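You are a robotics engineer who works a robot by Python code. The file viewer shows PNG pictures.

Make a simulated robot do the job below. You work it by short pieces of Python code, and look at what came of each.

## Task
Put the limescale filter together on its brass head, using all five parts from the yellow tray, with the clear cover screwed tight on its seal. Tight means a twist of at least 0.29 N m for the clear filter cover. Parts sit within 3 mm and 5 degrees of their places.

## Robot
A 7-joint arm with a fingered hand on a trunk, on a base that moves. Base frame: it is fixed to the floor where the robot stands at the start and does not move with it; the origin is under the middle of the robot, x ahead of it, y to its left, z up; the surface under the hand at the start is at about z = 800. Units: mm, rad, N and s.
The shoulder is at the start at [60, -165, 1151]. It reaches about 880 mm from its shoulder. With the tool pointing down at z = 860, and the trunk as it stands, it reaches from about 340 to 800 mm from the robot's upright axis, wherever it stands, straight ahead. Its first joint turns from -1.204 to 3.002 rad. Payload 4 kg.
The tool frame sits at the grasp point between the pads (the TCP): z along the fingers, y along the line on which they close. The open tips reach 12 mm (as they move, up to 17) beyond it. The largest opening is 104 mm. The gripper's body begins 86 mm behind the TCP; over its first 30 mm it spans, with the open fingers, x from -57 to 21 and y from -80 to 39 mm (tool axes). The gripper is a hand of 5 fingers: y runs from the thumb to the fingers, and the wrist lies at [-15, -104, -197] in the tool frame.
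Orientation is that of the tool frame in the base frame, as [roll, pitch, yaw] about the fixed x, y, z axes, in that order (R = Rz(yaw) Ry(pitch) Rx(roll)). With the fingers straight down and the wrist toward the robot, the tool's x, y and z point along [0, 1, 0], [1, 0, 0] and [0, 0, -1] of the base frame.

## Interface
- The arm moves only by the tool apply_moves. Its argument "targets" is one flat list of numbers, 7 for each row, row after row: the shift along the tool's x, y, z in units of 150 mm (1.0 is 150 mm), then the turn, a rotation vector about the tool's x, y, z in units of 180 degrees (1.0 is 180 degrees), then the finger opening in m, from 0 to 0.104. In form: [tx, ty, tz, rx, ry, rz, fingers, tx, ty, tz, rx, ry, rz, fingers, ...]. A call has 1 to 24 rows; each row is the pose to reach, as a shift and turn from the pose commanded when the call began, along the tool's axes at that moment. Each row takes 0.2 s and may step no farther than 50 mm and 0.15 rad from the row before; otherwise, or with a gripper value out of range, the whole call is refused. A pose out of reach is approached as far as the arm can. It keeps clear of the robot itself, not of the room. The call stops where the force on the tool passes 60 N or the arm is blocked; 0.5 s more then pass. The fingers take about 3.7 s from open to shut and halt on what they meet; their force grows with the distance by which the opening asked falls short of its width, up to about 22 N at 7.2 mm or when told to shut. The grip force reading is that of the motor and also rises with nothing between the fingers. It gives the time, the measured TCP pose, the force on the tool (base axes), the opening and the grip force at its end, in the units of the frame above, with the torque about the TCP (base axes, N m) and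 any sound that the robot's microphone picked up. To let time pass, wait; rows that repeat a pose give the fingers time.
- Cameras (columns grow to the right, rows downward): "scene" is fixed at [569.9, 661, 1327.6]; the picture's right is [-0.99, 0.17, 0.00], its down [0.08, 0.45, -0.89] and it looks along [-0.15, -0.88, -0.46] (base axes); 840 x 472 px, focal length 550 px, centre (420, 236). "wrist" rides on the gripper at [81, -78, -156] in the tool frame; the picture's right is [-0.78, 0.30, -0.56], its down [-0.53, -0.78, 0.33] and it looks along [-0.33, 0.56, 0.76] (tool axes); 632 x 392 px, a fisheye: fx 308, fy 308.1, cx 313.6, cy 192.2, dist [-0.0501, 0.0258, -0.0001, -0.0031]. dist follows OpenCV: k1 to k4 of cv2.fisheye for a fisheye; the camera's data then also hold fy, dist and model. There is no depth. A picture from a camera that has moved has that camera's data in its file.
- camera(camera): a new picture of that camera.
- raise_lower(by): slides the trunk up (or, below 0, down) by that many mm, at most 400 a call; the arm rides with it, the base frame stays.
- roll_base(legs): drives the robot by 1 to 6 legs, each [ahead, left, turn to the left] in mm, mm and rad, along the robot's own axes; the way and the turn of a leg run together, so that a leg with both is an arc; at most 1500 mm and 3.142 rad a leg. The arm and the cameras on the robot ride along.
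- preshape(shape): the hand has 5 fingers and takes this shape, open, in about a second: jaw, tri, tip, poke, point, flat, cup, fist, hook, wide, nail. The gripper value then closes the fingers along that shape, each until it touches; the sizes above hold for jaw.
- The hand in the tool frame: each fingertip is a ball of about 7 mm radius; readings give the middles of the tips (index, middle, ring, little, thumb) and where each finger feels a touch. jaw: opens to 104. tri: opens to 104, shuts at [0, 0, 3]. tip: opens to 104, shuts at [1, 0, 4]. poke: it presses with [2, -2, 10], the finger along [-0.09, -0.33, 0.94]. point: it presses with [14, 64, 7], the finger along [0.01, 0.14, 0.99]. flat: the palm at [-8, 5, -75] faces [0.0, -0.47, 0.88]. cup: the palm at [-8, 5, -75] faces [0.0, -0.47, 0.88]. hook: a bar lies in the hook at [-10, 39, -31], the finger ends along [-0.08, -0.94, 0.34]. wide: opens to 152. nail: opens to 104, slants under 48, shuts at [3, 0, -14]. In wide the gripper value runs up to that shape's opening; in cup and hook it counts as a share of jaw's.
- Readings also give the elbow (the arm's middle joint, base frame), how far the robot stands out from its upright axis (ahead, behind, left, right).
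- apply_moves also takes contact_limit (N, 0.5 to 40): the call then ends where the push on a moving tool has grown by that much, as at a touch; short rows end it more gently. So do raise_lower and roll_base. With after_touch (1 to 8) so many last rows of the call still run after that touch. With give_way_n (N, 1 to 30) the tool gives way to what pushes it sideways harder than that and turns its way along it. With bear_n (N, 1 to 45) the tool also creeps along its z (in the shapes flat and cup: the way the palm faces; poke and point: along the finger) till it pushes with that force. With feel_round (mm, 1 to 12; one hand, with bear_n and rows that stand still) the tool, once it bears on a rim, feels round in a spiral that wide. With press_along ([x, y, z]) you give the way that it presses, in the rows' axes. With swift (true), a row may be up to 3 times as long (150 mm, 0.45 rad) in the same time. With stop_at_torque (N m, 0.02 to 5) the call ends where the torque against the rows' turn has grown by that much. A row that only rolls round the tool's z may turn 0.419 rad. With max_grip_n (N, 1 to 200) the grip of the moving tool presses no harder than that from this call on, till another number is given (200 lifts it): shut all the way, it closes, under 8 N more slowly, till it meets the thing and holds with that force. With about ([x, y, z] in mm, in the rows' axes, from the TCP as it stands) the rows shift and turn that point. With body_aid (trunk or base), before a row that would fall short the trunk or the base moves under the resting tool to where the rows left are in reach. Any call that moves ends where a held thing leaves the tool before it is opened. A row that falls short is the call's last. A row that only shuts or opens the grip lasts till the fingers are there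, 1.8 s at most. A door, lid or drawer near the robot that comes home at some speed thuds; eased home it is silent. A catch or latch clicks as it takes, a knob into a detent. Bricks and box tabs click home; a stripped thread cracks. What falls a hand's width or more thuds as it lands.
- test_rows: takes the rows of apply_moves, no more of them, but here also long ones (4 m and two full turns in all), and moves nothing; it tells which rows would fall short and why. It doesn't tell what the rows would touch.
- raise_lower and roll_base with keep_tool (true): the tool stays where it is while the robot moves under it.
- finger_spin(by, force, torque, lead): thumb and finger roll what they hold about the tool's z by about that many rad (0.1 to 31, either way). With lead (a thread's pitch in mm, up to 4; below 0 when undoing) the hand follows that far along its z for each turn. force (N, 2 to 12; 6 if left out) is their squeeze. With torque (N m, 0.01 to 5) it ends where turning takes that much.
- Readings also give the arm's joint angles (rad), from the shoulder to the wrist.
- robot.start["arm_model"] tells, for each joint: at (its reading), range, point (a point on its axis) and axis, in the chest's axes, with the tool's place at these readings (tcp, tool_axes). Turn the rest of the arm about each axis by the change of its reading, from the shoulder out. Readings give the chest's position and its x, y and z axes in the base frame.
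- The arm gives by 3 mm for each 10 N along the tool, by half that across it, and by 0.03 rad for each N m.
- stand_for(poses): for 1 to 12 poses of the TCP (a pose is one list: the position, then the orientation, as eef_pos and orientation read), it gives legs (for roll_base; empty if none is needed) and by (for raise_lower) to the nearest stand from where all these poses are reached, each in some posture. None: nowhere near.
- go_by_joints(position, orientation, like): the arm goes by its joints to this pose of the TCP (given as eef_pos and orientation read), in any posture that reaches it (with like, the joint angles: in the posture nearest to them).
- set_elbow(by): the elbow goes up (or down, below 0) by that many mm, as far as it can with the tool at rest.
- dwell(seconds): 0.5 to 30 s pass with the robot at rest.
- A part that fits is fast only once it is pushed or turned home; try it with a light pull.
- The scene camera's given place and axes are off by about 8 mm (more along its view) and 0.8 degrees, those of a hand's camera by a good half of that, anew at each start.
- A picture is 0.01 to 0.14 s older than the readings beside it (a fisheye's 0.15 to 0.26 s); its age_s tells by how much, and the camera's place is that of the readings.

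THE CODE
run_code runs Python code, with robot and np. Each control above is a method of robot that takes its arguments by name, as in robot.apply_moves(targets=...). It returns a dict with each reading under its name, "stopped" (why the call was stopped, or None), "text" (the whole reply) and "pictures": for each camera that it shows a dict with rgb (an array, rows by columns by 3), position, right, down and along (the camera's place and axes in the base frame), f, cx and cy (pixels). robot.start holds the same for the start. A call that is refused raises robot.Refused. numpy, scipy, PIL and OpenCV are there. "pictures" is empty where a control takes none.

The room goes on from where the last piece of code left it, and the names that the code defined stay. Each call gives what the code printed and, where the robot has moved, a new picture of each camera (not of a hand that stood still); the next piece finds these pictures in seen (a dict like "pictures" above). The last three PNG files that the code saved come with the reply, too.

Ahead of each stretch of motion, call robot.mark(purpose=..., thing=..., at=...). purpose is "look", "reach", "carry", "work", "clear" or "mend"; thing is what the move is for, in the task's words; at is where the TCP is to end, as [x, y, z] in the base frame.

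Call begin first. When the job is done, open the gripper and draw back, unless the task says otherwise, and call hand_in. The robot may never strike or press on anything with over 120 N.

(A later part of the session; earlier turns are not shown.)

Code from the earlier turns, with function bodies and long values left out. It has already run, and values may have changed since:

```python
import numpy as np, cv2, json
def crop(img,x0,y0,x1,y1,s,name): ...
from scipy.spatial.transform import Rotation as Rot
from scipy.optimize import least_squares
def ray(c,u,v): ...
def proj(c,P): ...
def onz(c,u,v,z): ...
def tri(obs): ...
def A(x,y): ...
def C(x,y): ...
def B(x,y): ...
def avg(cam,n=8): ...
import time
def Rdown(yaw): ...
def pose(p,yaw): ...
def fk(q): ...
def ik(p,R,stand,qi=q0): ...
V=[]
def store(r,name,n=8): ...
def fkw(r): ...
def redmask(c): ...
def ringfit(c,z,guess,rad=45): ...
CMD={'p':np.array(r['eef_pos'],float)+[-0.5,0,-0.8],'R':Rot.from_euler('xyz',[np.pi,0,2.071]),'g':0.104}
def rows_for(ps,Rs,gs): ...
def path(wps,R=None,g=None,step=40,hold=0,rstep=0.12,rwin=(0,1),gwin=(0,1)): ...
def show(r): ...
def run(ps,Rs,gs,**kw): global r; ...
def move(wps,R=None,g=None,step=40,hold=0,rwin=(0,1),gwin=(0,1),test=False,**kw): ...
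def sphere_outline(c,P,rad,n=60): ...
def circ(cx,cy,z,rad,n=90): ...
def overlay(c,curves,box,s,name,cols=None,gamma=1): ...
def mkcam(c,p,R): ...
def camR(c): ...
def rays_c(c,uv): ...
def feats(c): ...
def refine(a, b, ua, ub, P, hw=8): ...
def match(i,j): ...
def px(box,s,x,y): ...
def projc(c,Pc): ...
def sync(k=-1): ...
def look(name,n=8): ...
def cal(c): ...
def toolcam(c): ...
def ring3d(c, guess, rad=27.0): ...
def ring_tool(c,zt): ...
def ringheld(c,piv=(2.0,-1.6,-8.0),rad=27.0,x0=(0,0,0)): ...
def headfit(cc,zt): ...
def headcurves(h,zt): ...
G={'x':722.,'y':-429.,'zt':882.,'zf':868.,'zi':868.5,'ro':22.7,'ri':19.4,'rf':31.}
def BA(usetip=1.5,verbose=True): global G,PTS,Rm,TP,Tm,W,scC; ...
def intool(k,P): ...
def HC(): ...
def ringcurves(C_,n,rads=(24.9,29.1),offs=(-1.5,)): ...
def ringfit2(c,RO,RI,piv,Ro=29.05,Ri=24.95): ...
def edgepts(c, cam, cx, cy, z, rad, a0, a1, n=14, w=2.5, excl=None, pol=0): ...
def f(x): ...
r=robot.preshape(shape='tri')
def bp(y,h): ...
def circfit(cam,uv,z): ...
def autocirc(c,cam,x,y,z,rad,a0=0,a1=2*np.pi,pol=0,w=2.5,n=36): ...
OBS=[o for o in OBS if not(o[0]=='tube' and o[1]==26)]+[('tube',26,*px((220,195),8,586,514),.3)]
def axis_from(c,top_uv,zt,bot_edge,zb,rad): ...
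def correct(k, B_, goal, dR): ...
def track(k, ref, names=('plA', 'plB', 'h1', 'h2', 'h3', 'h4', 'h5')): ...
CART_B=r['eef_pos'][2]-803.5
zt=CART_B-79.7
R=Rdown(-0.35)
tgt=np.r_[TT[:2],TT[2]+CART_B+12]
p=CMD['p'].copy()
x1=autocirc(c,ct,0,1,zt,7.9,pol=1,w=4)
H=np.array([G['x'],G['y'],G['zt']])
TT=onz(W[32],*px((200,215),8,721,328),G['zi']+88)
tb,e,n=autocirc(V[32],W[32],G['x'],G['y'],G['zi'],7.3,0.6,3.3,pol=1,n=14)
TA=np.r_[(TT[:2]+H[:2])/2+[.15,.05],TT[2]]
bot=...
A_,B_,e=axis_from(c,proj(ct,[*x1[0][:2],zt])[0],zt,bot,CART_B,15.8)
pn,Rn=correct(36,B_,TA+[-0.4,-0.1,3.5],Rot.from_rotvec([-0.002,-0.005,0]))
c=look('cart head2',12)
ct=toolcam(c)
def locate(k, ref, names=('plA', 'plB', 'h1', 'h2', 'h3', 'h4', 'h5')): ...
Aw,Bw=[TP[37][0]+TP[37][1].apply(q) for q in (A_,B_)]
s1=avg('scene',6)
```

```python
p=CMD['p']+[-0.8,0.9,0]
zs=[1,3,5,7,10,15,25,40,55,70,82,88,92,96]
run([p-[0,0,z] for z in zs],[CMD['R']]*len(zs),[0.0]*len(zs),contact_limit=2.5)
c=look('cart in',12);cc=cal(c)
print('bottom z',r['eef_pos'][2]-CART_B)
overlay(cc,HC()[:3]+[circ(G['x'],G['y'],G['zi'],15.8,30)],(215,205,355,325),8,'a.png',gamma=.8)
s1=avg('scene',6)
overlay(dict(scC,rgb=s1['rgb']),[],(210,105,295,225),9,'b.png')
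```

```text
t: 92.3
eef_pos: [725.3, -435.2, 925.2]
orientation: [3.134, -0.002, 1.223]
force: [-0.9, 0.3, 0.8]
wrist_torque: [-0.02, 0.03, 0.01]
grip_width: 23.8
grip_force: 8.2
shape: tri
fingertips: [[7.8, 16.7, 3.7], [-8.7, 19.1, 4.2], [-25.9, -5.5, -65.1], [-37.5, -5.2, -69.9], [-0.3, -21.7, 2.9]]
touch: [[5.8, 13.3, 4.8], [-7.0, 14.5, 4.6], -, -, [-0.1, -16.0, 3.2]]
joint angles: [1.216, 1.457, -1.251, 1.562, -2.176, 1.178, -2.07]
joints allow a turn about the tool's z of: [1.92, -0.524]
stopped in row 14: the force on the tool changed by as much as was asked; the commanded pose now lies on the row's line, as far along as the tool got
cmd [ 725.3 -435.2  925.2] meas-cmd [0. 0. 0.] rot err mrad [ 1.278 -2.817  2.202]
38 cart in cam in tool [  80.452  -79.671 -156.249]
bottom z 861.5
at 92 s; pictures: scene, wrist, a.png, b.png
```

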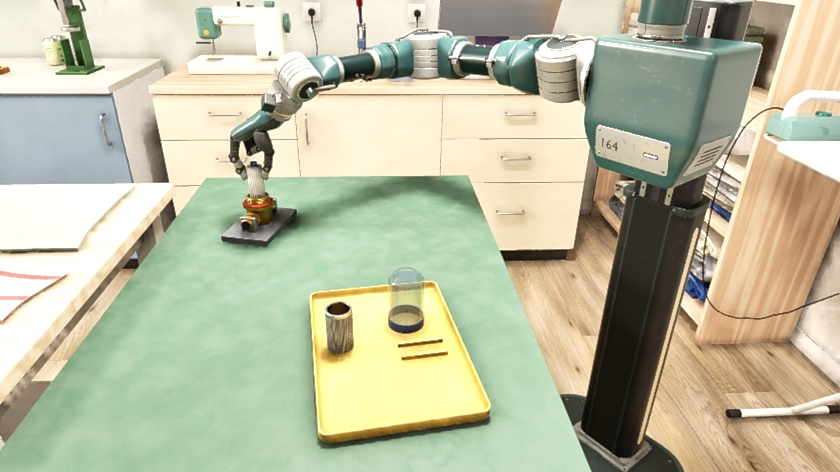

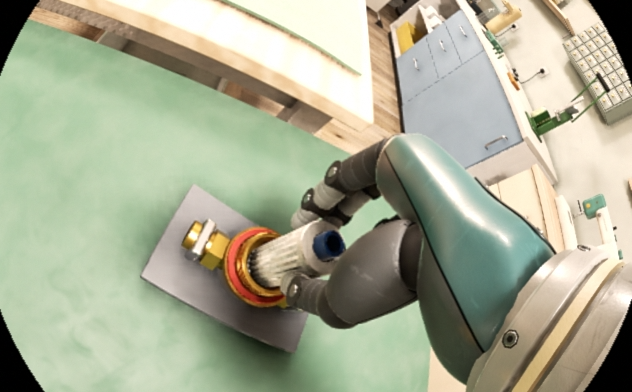

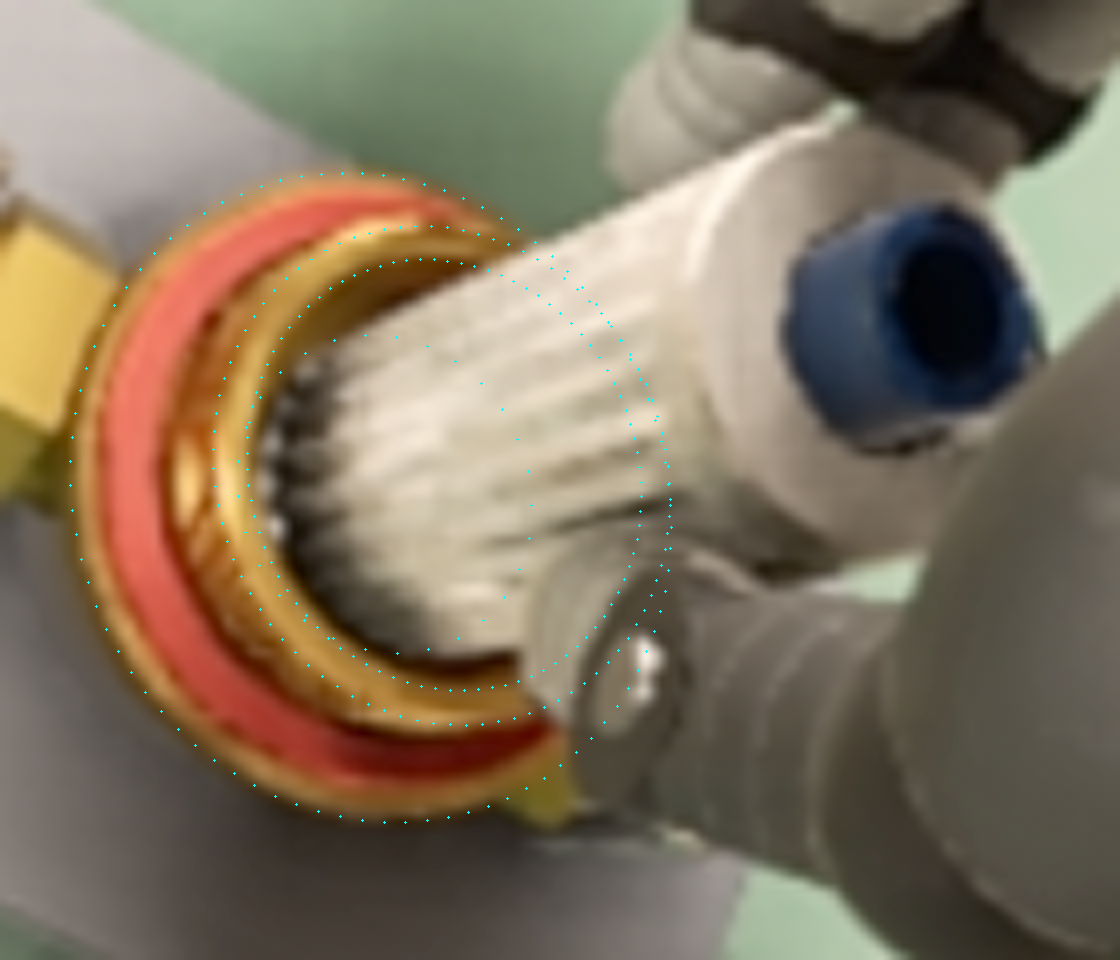

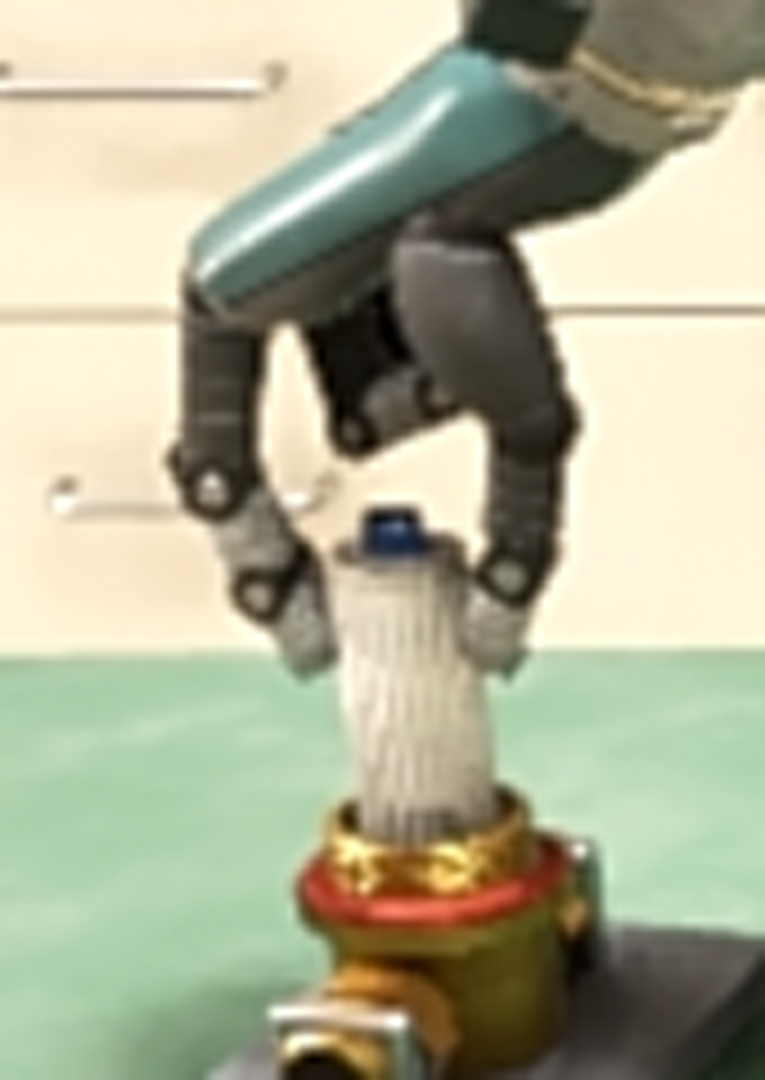

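```python
robot.mark(purpose='clear',thing='white cartridge',at=[724,-435,975])
p=CMD['p'].copy()
run([p],[CMD['R']],[0.048])
move([p+[-1,0,50]],Rdown(-0.35),0.056,step=24,hold=1)
c=look('cart set',12);kc=len(V)-1
locate(kc,29)
x2=autocirc(c,W[kc],G['x'],G['y'],G['zi']+79.7,15.8);print(x2)
overlay(W[kc],HC()[:3]+[circ(G['x'],G['y'],G['zi']+79.7,15.8,50),circ(G['x'],G['y'],G['zi']+88,7.3,30)],(200,215,330,325),8,'b.png',gamma=.8)
P=PTS['mesh'];R=Rdown(0.2)
robot.mark(purpose='reach',thing='mesh sleeve',at=[float(P[0]),float(P[1]),862])
tg=np.r_[P[:2],900]-R.apply([0,0.5,0])
move([[700,-370,980],[585,-40,938],tg],R,0.056,step=42,hold=1)
c=look('mesh hover',12);ct=toolcam(c)
zt=r['eef_pos'][2]-P[2]
x1=autocirc(c,ct,0,1,zt,16.8,pol=1,w=4);print(zt,x1)
overlay(ct,[circ(*x1[0][:2],zt,16.8,50),circ(*x1[0][:2],zt,19.2,50),circ(*x1[0][:2],zt+71.2,19.2,50)],(210,190,350,330),7,'a.png')
```

```text
t: 94.0
eef_pos: [725.4, -435.3, 925.0]
orientation: [3.134, -0.002, 1.223]
force: [-0.3, 0.2, -1.1]
mean force: [-0.22, 0.09, 0.2]
wrist_torque: [0.01, -0.02, 0.02]
grip_width: 48.2
grip_force: 0.0
shape: tri
fingertips: [[9.1, 30.4, 3.4], [-9.5, 31.3, 3.5], [-24.8, -6.7, -57.5], [-35.5, -7.9, -62.4], [-0.1, -31.9, 3.1]]
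joint angles: [1.216, 1.459, -1.251, 1.562, -2.178, 1.176, -2.068]
joints allow a turn about the tool's z of: [1.92, -0.524]
cmd [ 725.3 -435.2  925.2] meas-cmd [ 0.1 -0.1 -0.2] rot err mrad [ 1.278 -2.817  2.202]
t: 95.0
eef_pos: [723.2, -435.1, 975.5]
orientation: [-3.141, -0.002, 1.224]
force: [-0.3, 0.0, -0.7]
wrist_torque: [0.02, 0.0, 0.0]
grip_width: 55.0
grip_force: 0.0
shape: tri
fingertips: [[8.9, 35.1, 4.2], [-8.8, 35.1, 4.0], [-24.6, -7.3, -56.0], [-35.5, -7.9, -62.4], [0.4, -35.2, 2.8]]
joint angles: [1.29, 1.454, -1.18, 1.56, -2.14, 1.304, -2.15]
joints allow a turn about the tool's z of: [1.92, -0.524]
cmd [ 724.3 -435.2  975.2] meas-cmd [-1.1  0.1  0.3] rot err mrad [ 2.082 -0.126  3.204]
39 cart set cam in tool [  81.773  -78.019 -154.791]
tracked ['plA', 'plB', 'h1', 'h2', 'h3', 'h4', 'h5']
locate [-0.91  -0.316 -1.158 -0.002 -0.568  0.325]
(array([ 723.848, -436.755,   15.738]), 0.6, 29)
t: 98.8
eef_pos: [571.1, 1.7, 899.0]
orientation: [-3.141, 0.002, 1.773]
force: [-0.7, -0.9, -0.1]
wrist_torque: [0.0, 0.02, 0.01]
grip_width: 55.0
grip_force: 0.0
shape: tri
fingertips: [[8.9, 35.1, 4.2], [-8.8, 35.1, 4.0], [-24.6, -7.3, -56.0], [-35.5, -7.9, -62.4], [0.1, -36.3, 3.0]]
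joint angles: [1.276, 0.679, -1.347, 1.813, -2.421, 1.541, -1.763]
joints allow a turn about the tool's z of: [5.236, -0.873]
cmd [572.6     1.805 900.   ] meas-cmd [-1.5   -0.105 -1.   ] rot err mrad [-2.078  0.181  2.203]
40 mesh hover cam in tool [  82.02   -77.025 -154.019]
24.255940675544934 (array([ 0.849,  1.534, 17.616]), 0.84, 36)
at 99 s; pictures: scene, wrist, b.png, a.png
```

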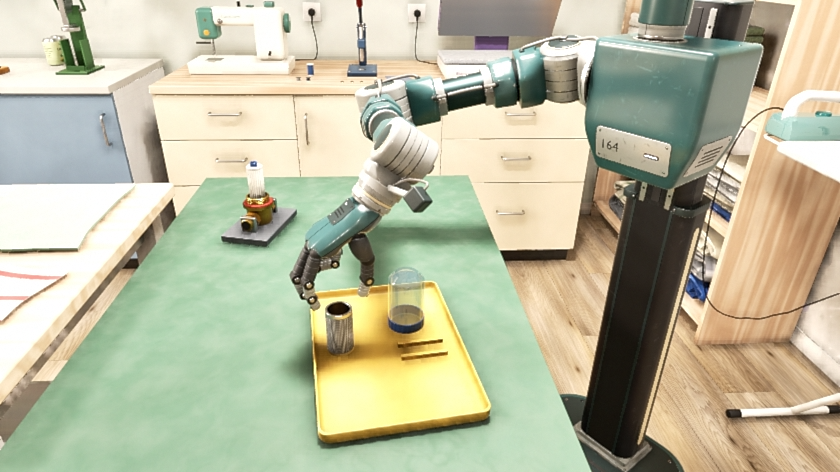

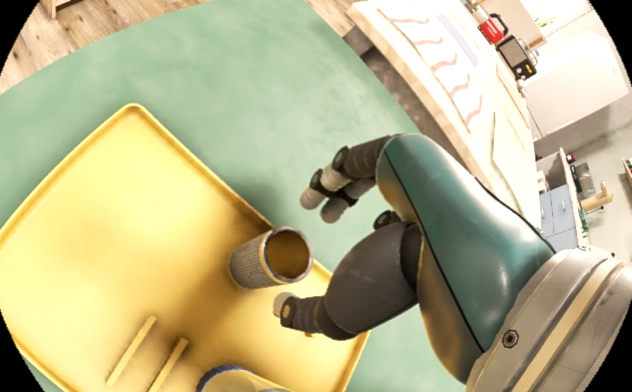

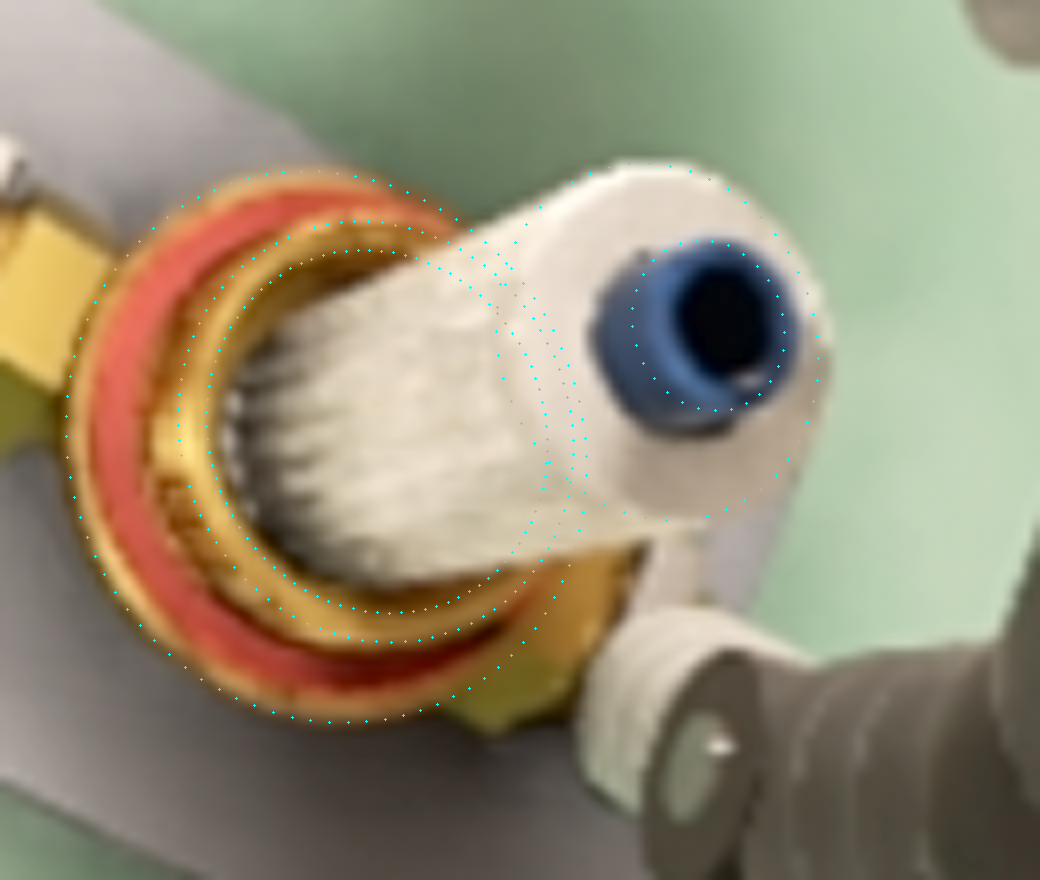

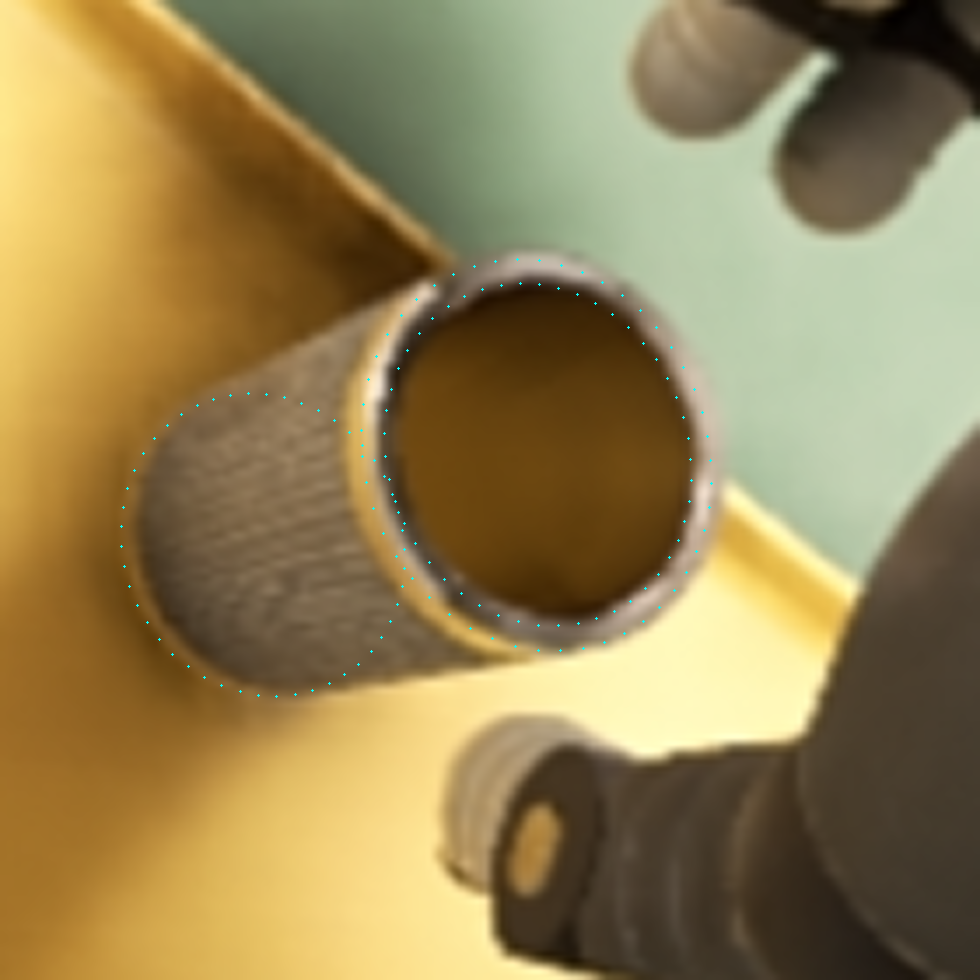

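```python
p=CMD['p']+CMD['R'].apply([0.3,1.5,0])
move([p+[0,0,-12],p+[0,0,-37]],g=0.050,step=18,hold=1)
c=look('mesh low',8);ct=toolcam(c);MESH_B=r['eef_pos'][2]-803.5;zt=MESH_B-71.2
d=c['R'].inv().apply(np.r_[P[:2],r['eef_pos'][2]]-c['p']);print('by readings',d)
overlay(ct,[circ(0,.3,zt,16.8,50),circ(0,.3,zt,19.3,50),circ(0,.3,MESH_B,19.3,50)],(225,180,365,320),7,'b.png')
if np.hypot(d[0],d[1]-.3)<2.2:
    run([CMD['p']]*2,[CMD['R']]*2,[0.0]*2,max_grip_n=7.5)
    time.sleep(1)
    c=look('mesh grip',8);ct=toolcam(c)
overlay(ct,[circ(0,.3,zt,16.8,50),circ(0,.3,zt,19.3,50),circ(0,.3,MESH_B,19.3,50)],(225,180,365,320),7,'a.png')
```

```text
t: 99.7
eef_pos: [573.6, 2.7, 861.3]
orientation: [-3.141, 0.002, 1.773]
force: [-0.1, 0.2, 0.6]
wrist_torque: [0.01, 0.0, -0.01]
grip_width: 50.8
grip_force: 0.0
shape: tri
fingertips: [[9.3, 31.9, 3.8], [-8.2, 32.0, 3.8], [-24.6, -7.3, -56.0], [-35.5, -7.9, -62.4], [-0.5, -32.3, 2.5]]
joint angles: [1.223, 0.672, -1.382, 1.78, -2.478, 1.48, -1.74]
joints allow a turn about the tool's z of: [5.061, -0.873]
cmd [574.01    2.397 863.   ] meas-cmd [-0.41   0.303 -1.7  ] rot err mrad [-2.078  0.181  2.203]
41 mesh low cam in tool [  82.081  -78.34  -156.118]
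by readings [-0.677 -0.66   0.002]
t: 101.6
eef_pos: [573.5, 2.6, 861.5]
orientation: [-3.141, 0.002, 1.773]
force: [-0.1, -0.1, -0.1]
mean force: [0.01, -0.1, 0.06]
wrist_torque: [-0.03, 0.01, -0.03]
grip_width: 32.3
grip_force: 6.6
shape: tri
fingertips: [[9.2, 21.6, 3.5], [-9.5, 23.2, 4.3], [-25.3, -6.8, -61.7], [-35.9, -6.5, -67.8], [0.3, -26.4, 2.3]]
touch: [[7.3, 17.0, 3.9], [-6.4, 17.8, 3.9], -, -, [-0.8, -21.1, 3.2]]
joint angles: [1.223, 0.672, -1.382, 1.782, -2.478, 1.48, -1.74]
joints allow a turn about the tool's z of: [5.061, -0.873]
cmd [574.01    2.397 863.   ] meas-cmd [-0.51   0.203 -1.5  ] rot err mrad [-2.078  0.181  2.203]
42 mesh grip cam in tool [  81.983  -78.36  -156.118]
at 102 s; pictures: scene, wrist, b.png, a.png
```

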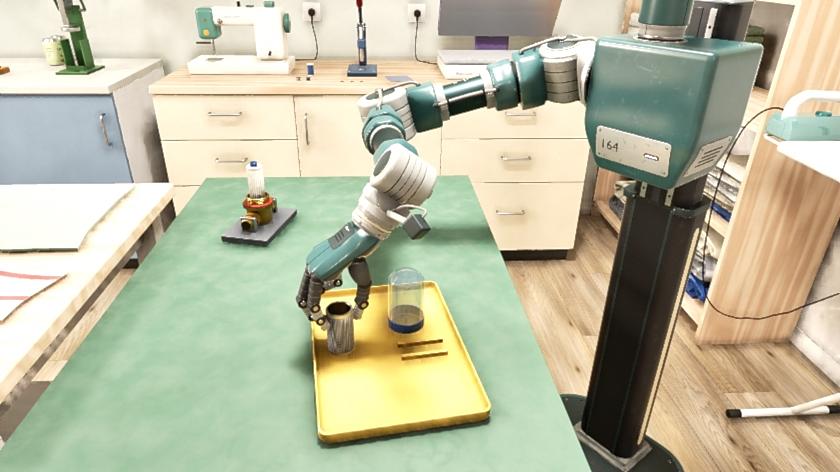

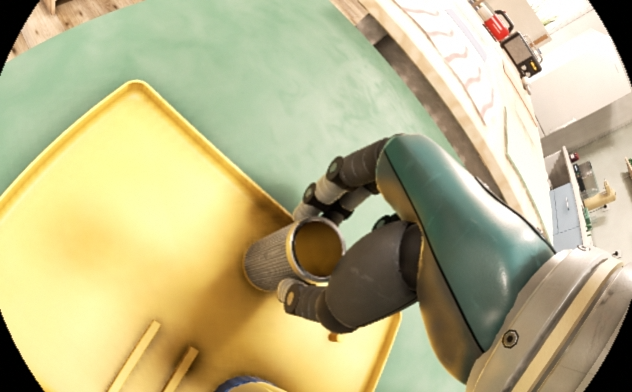

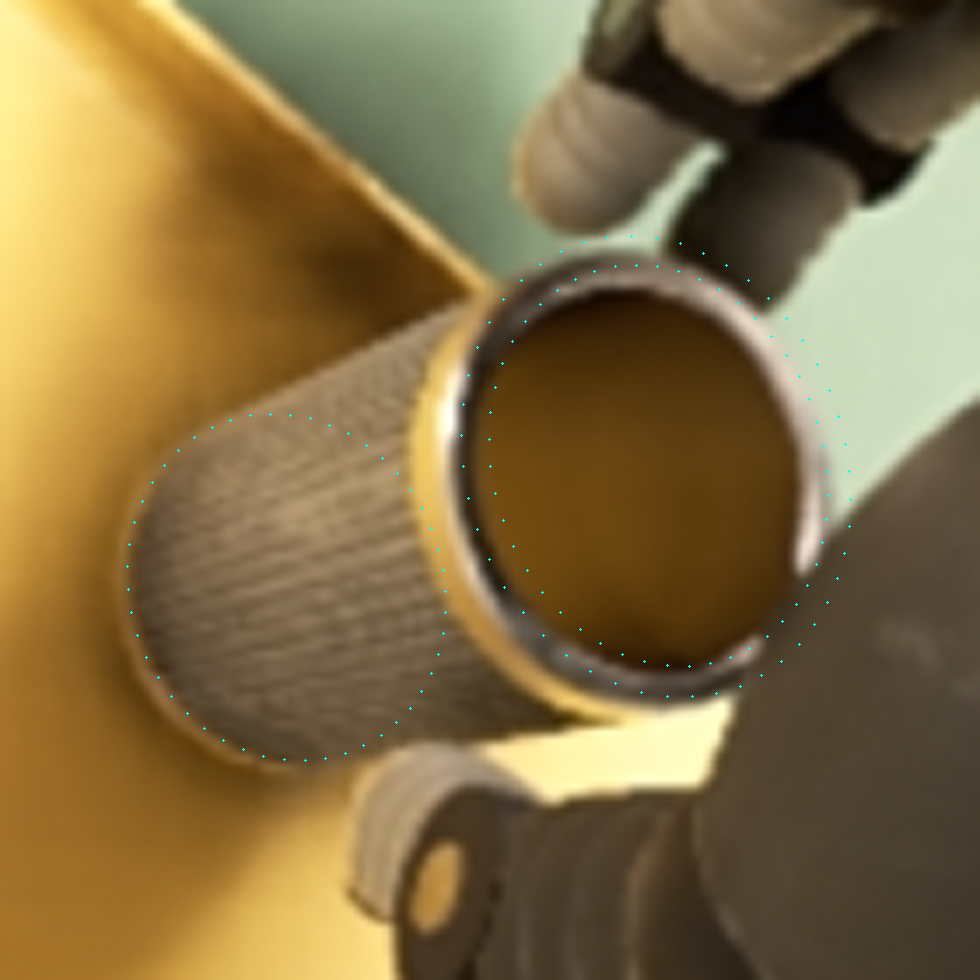

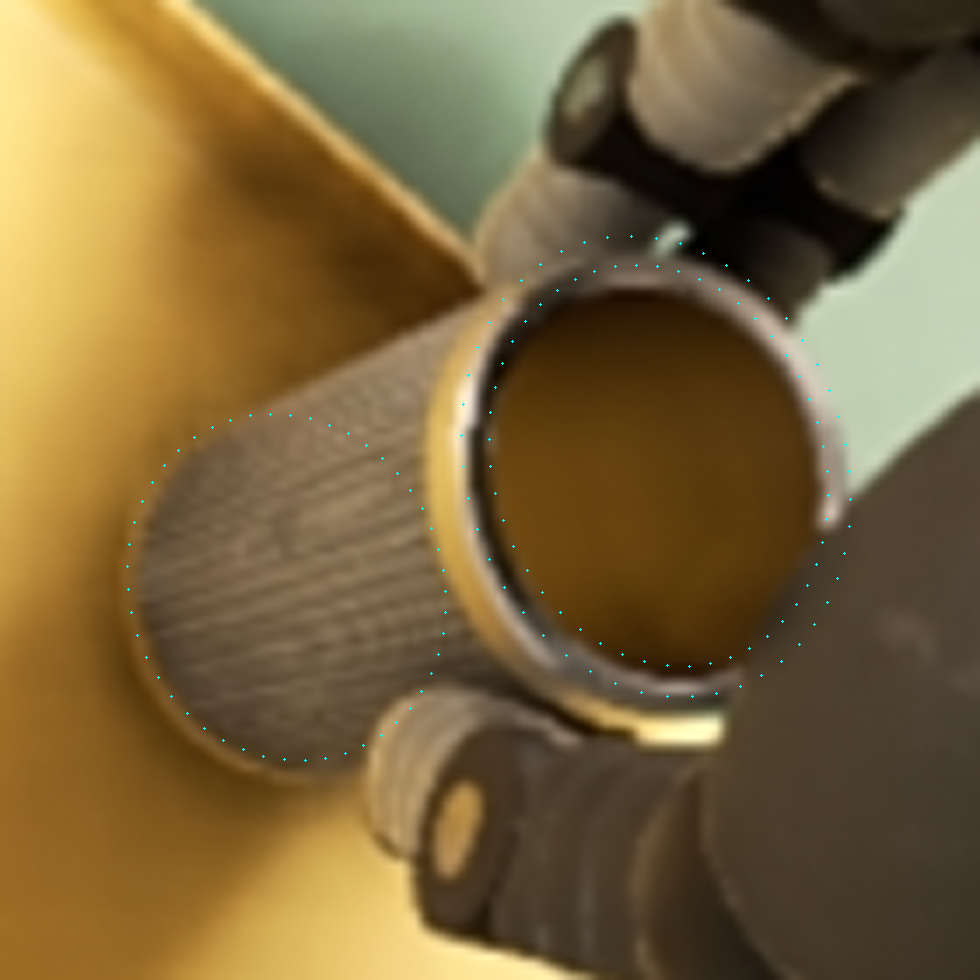

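```python
MESH_B=58.0;zt=MESH_B-70
CT=np.array([G['x']+0.45,G['y']-0.5,G['zi']+79.7])
R=Rdown(-0.35)
tgt=np.r_[CT[:2],950+MESH_B+7]-R.apply([-.3,-1.5,0])+[1,0.5,0]
robot.mark(purpose='carry',thing='mesh sleeve',at=[float(tgt[0]),float(tgt[1]),920])
p=CMD['p'].copy()
move([p+[0,0,45],p+[25,-60,115],tgt+[-15,45,9],tgt],R,0.0,step=38,hold=2,rwin=(.1,.95))
c=look('mesh head1',12);ct=toolcam(c);k=len(V)-1
locate(k,29)
overlay(ct,[],(205,205,355,325),7,'a.png',gamma=.8)
overlay(W[k],HC()[:3]+[circ(*CT,15.8,50),circ(*CT[:2],900,15.8,50)],(205,228,300,315),11,'c.png',gamma=.8)
s1=avg('scene',6)
overlay(dict(scC,rgb=s1['rgb']),[],(225,115,280,185),14,'b.png',gamma=1.6)
```

```text
t: 106.0
eef_pos: [725.6, -436.1, 1014.5]
orientation: [3.137, 0.0, 1.219]
force: [-0.2, -1.3, 0.1]
mean force: [0.3, -0.47, -0.57]
wrist_torque: [-0.01, -0.02, -0.03]
grip_width: 32.9
grip_force: 8.0
shape: tri
fingertips: [[9.2, 21.6, 3.5], [-9.5, 23.2, 4.3], [-24.6, -4.6, -66.2], [-35.7, -6.2, -70.9], [0.3, -26.4, 2.3]]
touch: [[7.3, 16.8, 4.2], [-7.3, 18.3, 3.8], -, -, [-0.9, -21.0, 3.5]]
joint angles: [1.353, 1.433, -1.127, 1.536, -2.133, 1.401, -2.213]
joints allow a turn about the tool's z of: [1.92, -0.524]
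cmd [ 726.53  -435.692 1015.   ] meas-cmd [-0.93  -0.408 -0.5  ] rot err mrad [-1.579 -4.313 -1.796]
43 mesh head1 cam in tool [  82.525  -77.723 -156.559]
tracked ['plA', 'plB', 'h1', 'h2', 'h3', 'h4']
locate [-0.443 -0.706 -0.004  1.065 -0.313 -0.03 ]
at 106 s; pictures: scene, wrist, a.png, c.png, b.png
```

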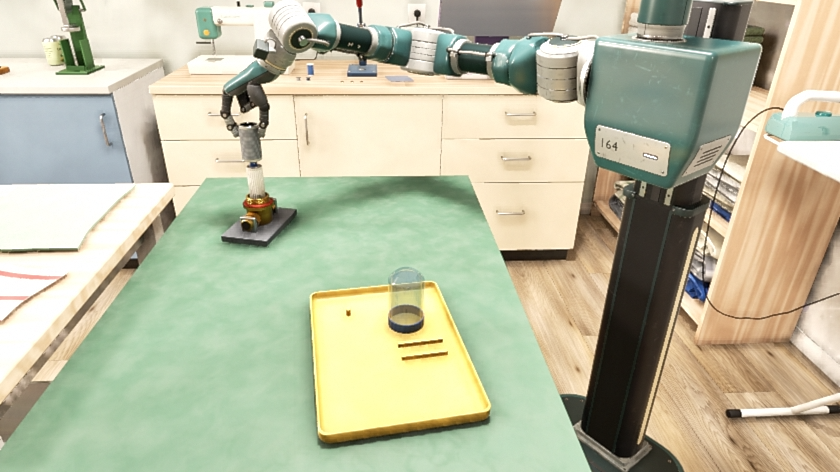

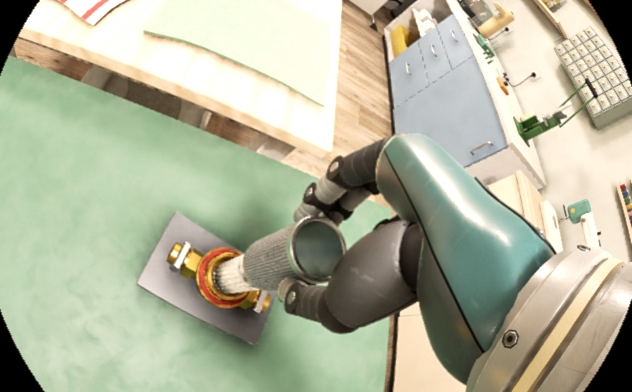

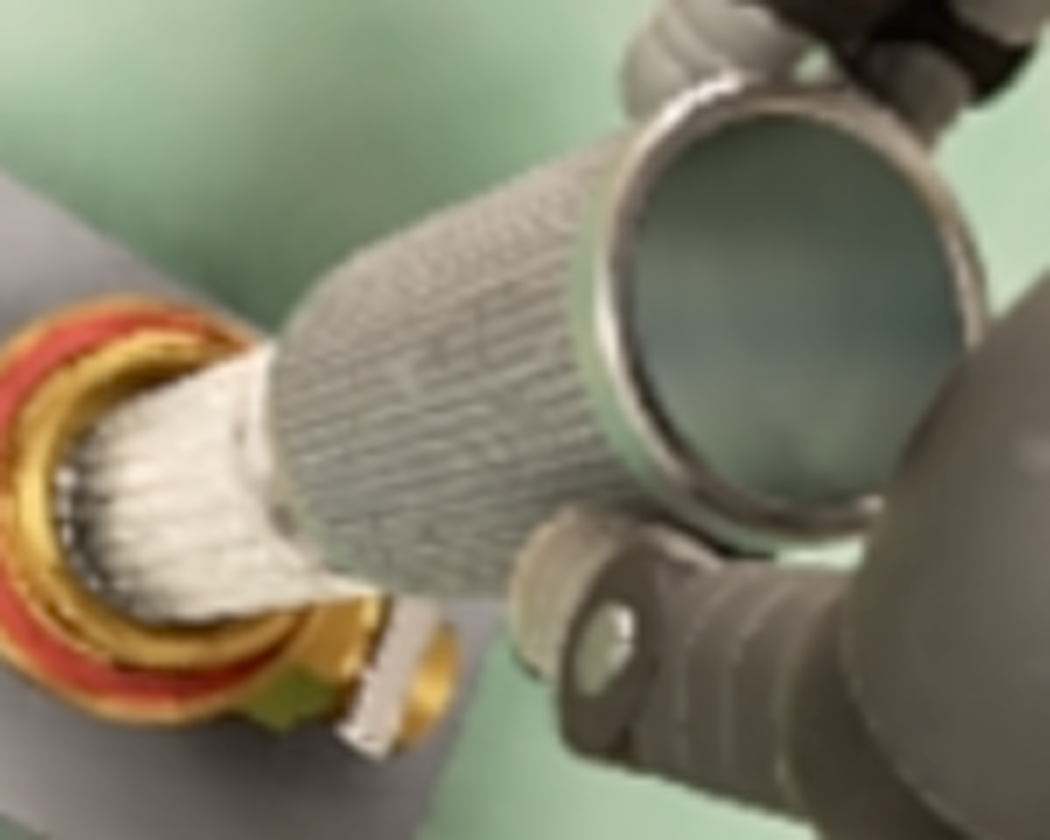

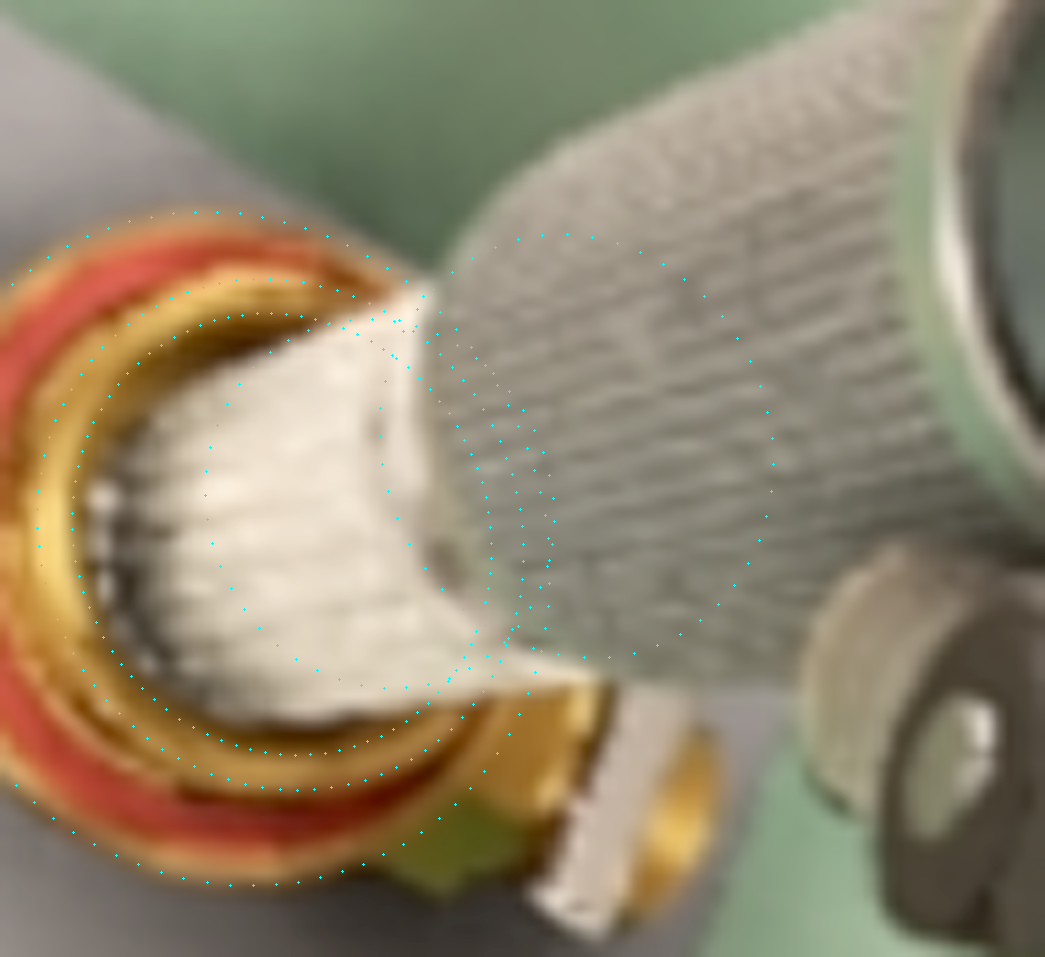

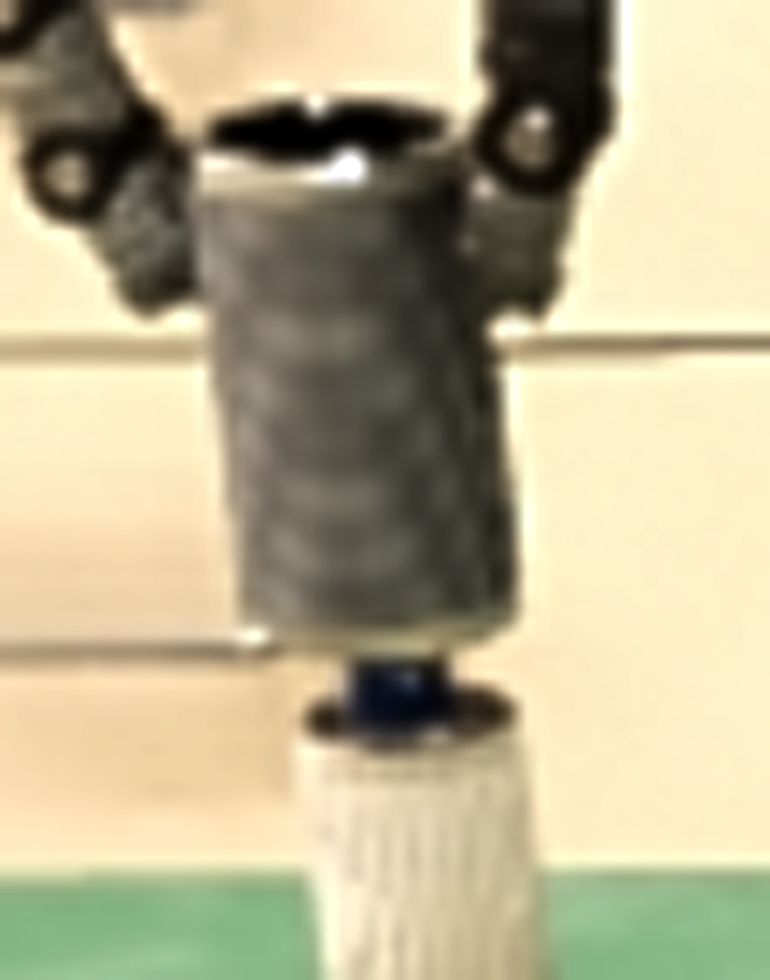

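```python
bot=[px((205,228),11,*p) for p in [(560,143),(505,182),(460,235),(432,310),(418,390),(428,480),(465,580),(520,645),(590,680),(680,692)]]
top=[px((205,205),7,*p) for p in [(780,113),(720,122),(665,165),(635,240),(635,330),(665,420),(720,480),(790,505),(860,500),(962,320),(945,240),(900,165),(840,125)]]
xt,e=circfit(ct,top,zt);print(xt,e)
A_,B_,e=axis_from(c,proj(ct,[*xt[:2],zt])[0],zt,bot,MESH_B,19.4);print(A_,B_,e,circfit(ct,bot,MESH_B))
Aw,Bw=[TP[k][0]+TP[k][1].apply(q) for q in (A_,B_)];print(Aw,Bw,np.degrees((Aw-Bw)[:2]/70),'bottom-cart',Bw-CT)
overlay(W[k],[circ(*Bw,19.4,60),circ(*CT,15.8,50)],(205,228,300,315),11,'a.png',gamma=.9)
overlay(dict(scC,rgb=s1['rgb']),[circ(*Bw,19.4,30),circ(*Aw,19.4,30),circ(*CT,15.8,30)],(225,115,280,185),14,'b.png',gamma=1.6,cols=[(255,0,0)]*3)
```

```text
[-1.155 -0.63  16.769] 0.23
[ -1.155  -0.63  -12.   ] [-0.195 -1.453 58.   ] [ 1.036  0.448  0.06  -0.617 -0.598 -0.452  0.362  0.771  0.43  -0.009] (array([-1.405, -0.615, 20.529]), 0.44)
[ 724.518 -437.216 1026.827] [ 724.219 -436.139  956.824] [ 0.244 -0.882] bottom-cart [ 0.201 -0.18  15.045]
at 106 s; pictures: a.png, b.png
```

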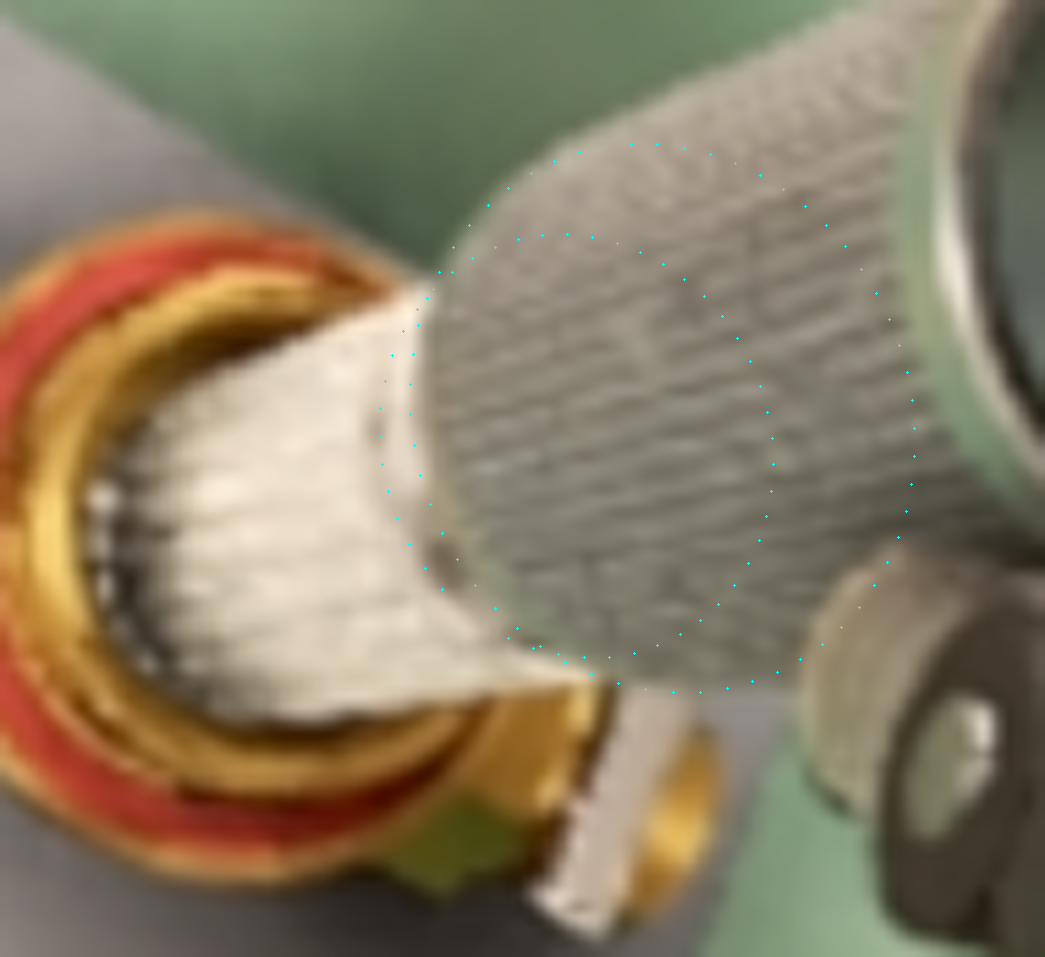

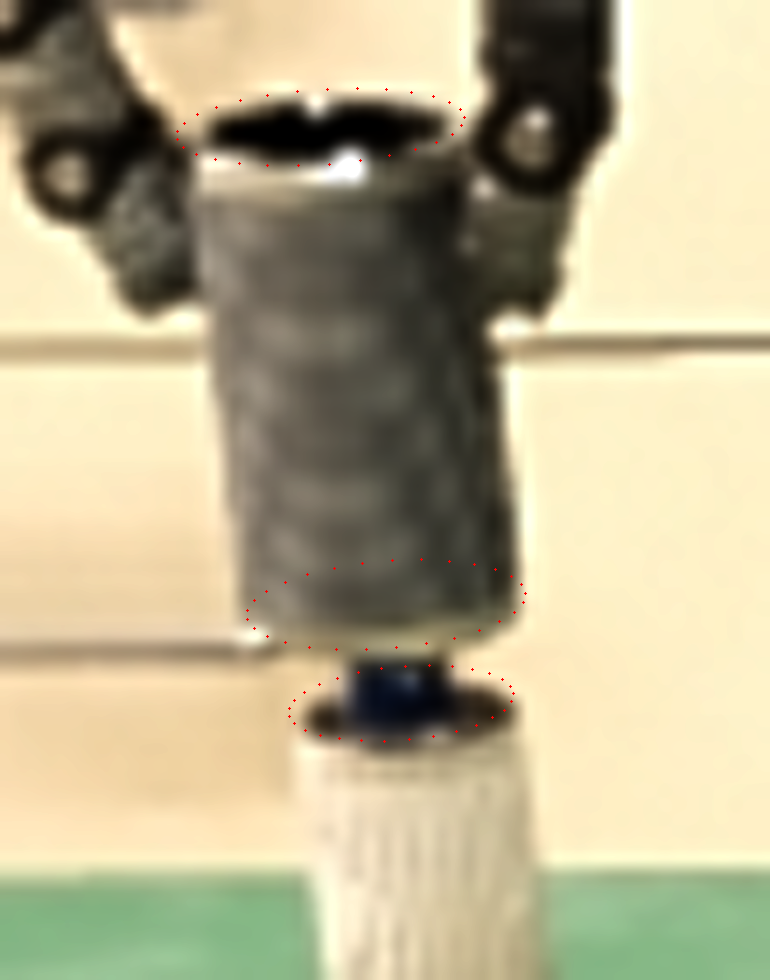

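```python
B_=np.array([-0.8,-1.0,MESH_B]);CT=np.array([723.4,-436.5,CT[2]])
pn,Rn=correct(k,B_,CT+[0,0,3.5],Rot.from_rotvec([-0.005,0,0]))
move([pn],Rn,step=8,hold=2)
c=look('mesh head2',12);ct=toolcam(c);k=len(V)-1
locate(k,29)
Aw,Bw=[TP[k][0]+TP[k][1].apply(q) for q in (A_,B_)];print(Aw,Bw,np.degrees((Aw-Bw)[:2]/70),'bottom-cart',Bw-CT)
overlay(W[k],[circ(*Bw,19.4,60),circ(*CT,15.8,50),circ(*CT[:2],900,15.8,50)],(205,228,300,315),11,'a.png',gamma=.9)
s1=avg('scene',6)
overlay(dict(scC,rgb=s1['rgb']),[circ(*Bw,19.4,30),circ(*Aw,19.4,30),circ(*CT[:2],920,15.8,30)],(225,120,280,190),14,'b.png',gamma=1.6,cols=[(255,0,0)]*3)
```

```text
t: 107.0
eef_pos: [725.0, -435.7, 1002.1]
orientation: [3.137, 0.0, 1.219]
force: [0.9, 0.4, -0.2]
mean force: [-0.26, -0.25, -0.26]
wrist_torque: [0.0, -0.02, -0.03]
grip_width: 32.7
grip_force: 7.2
shape: tri
fingertips: [[9.2, 21.6, 3.5], [-9.5, 23.2, 4.3], [-24.6, -4.6, -66.2], [-35.7, -6.2, -70.9], [0.3, -26.4, 2.3]]
touch: [[6.7, 16.8, 4.1], [-6.6, 17.7, 3.8], -, -, [-1.4, -20.9, 3.2]]
joint angles: [1.33, 1.438, -1.138, 1.548, -2.138, 1.377, -2.19]
joints allow a turn about the tool's z of: [1.92, -0.524]
cmd [ 725.494 -435.038 1003.451] meas-cmd [-0.494 -0.662 -1.351] rot err mrad [ 3.421 -4.317 -1.786]
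44 mesh head2 cam in tool [  82.174  -77.806 -156.759]
tracked ['plA', 'plB', 'h1', 'h2', 'h3', 'h4', 'h5']
locate [-0.133  0.11   0.662  0.238 -0.034  0.315]
[ 724.028 -436.085 1015.112] [ 723.949 -435.651  945.111] [ 0.065 -0.355] bottom-cart [0.549 0.849 3.332]
at 107 s; pictures: scene, wrist, a.png, b.png
```

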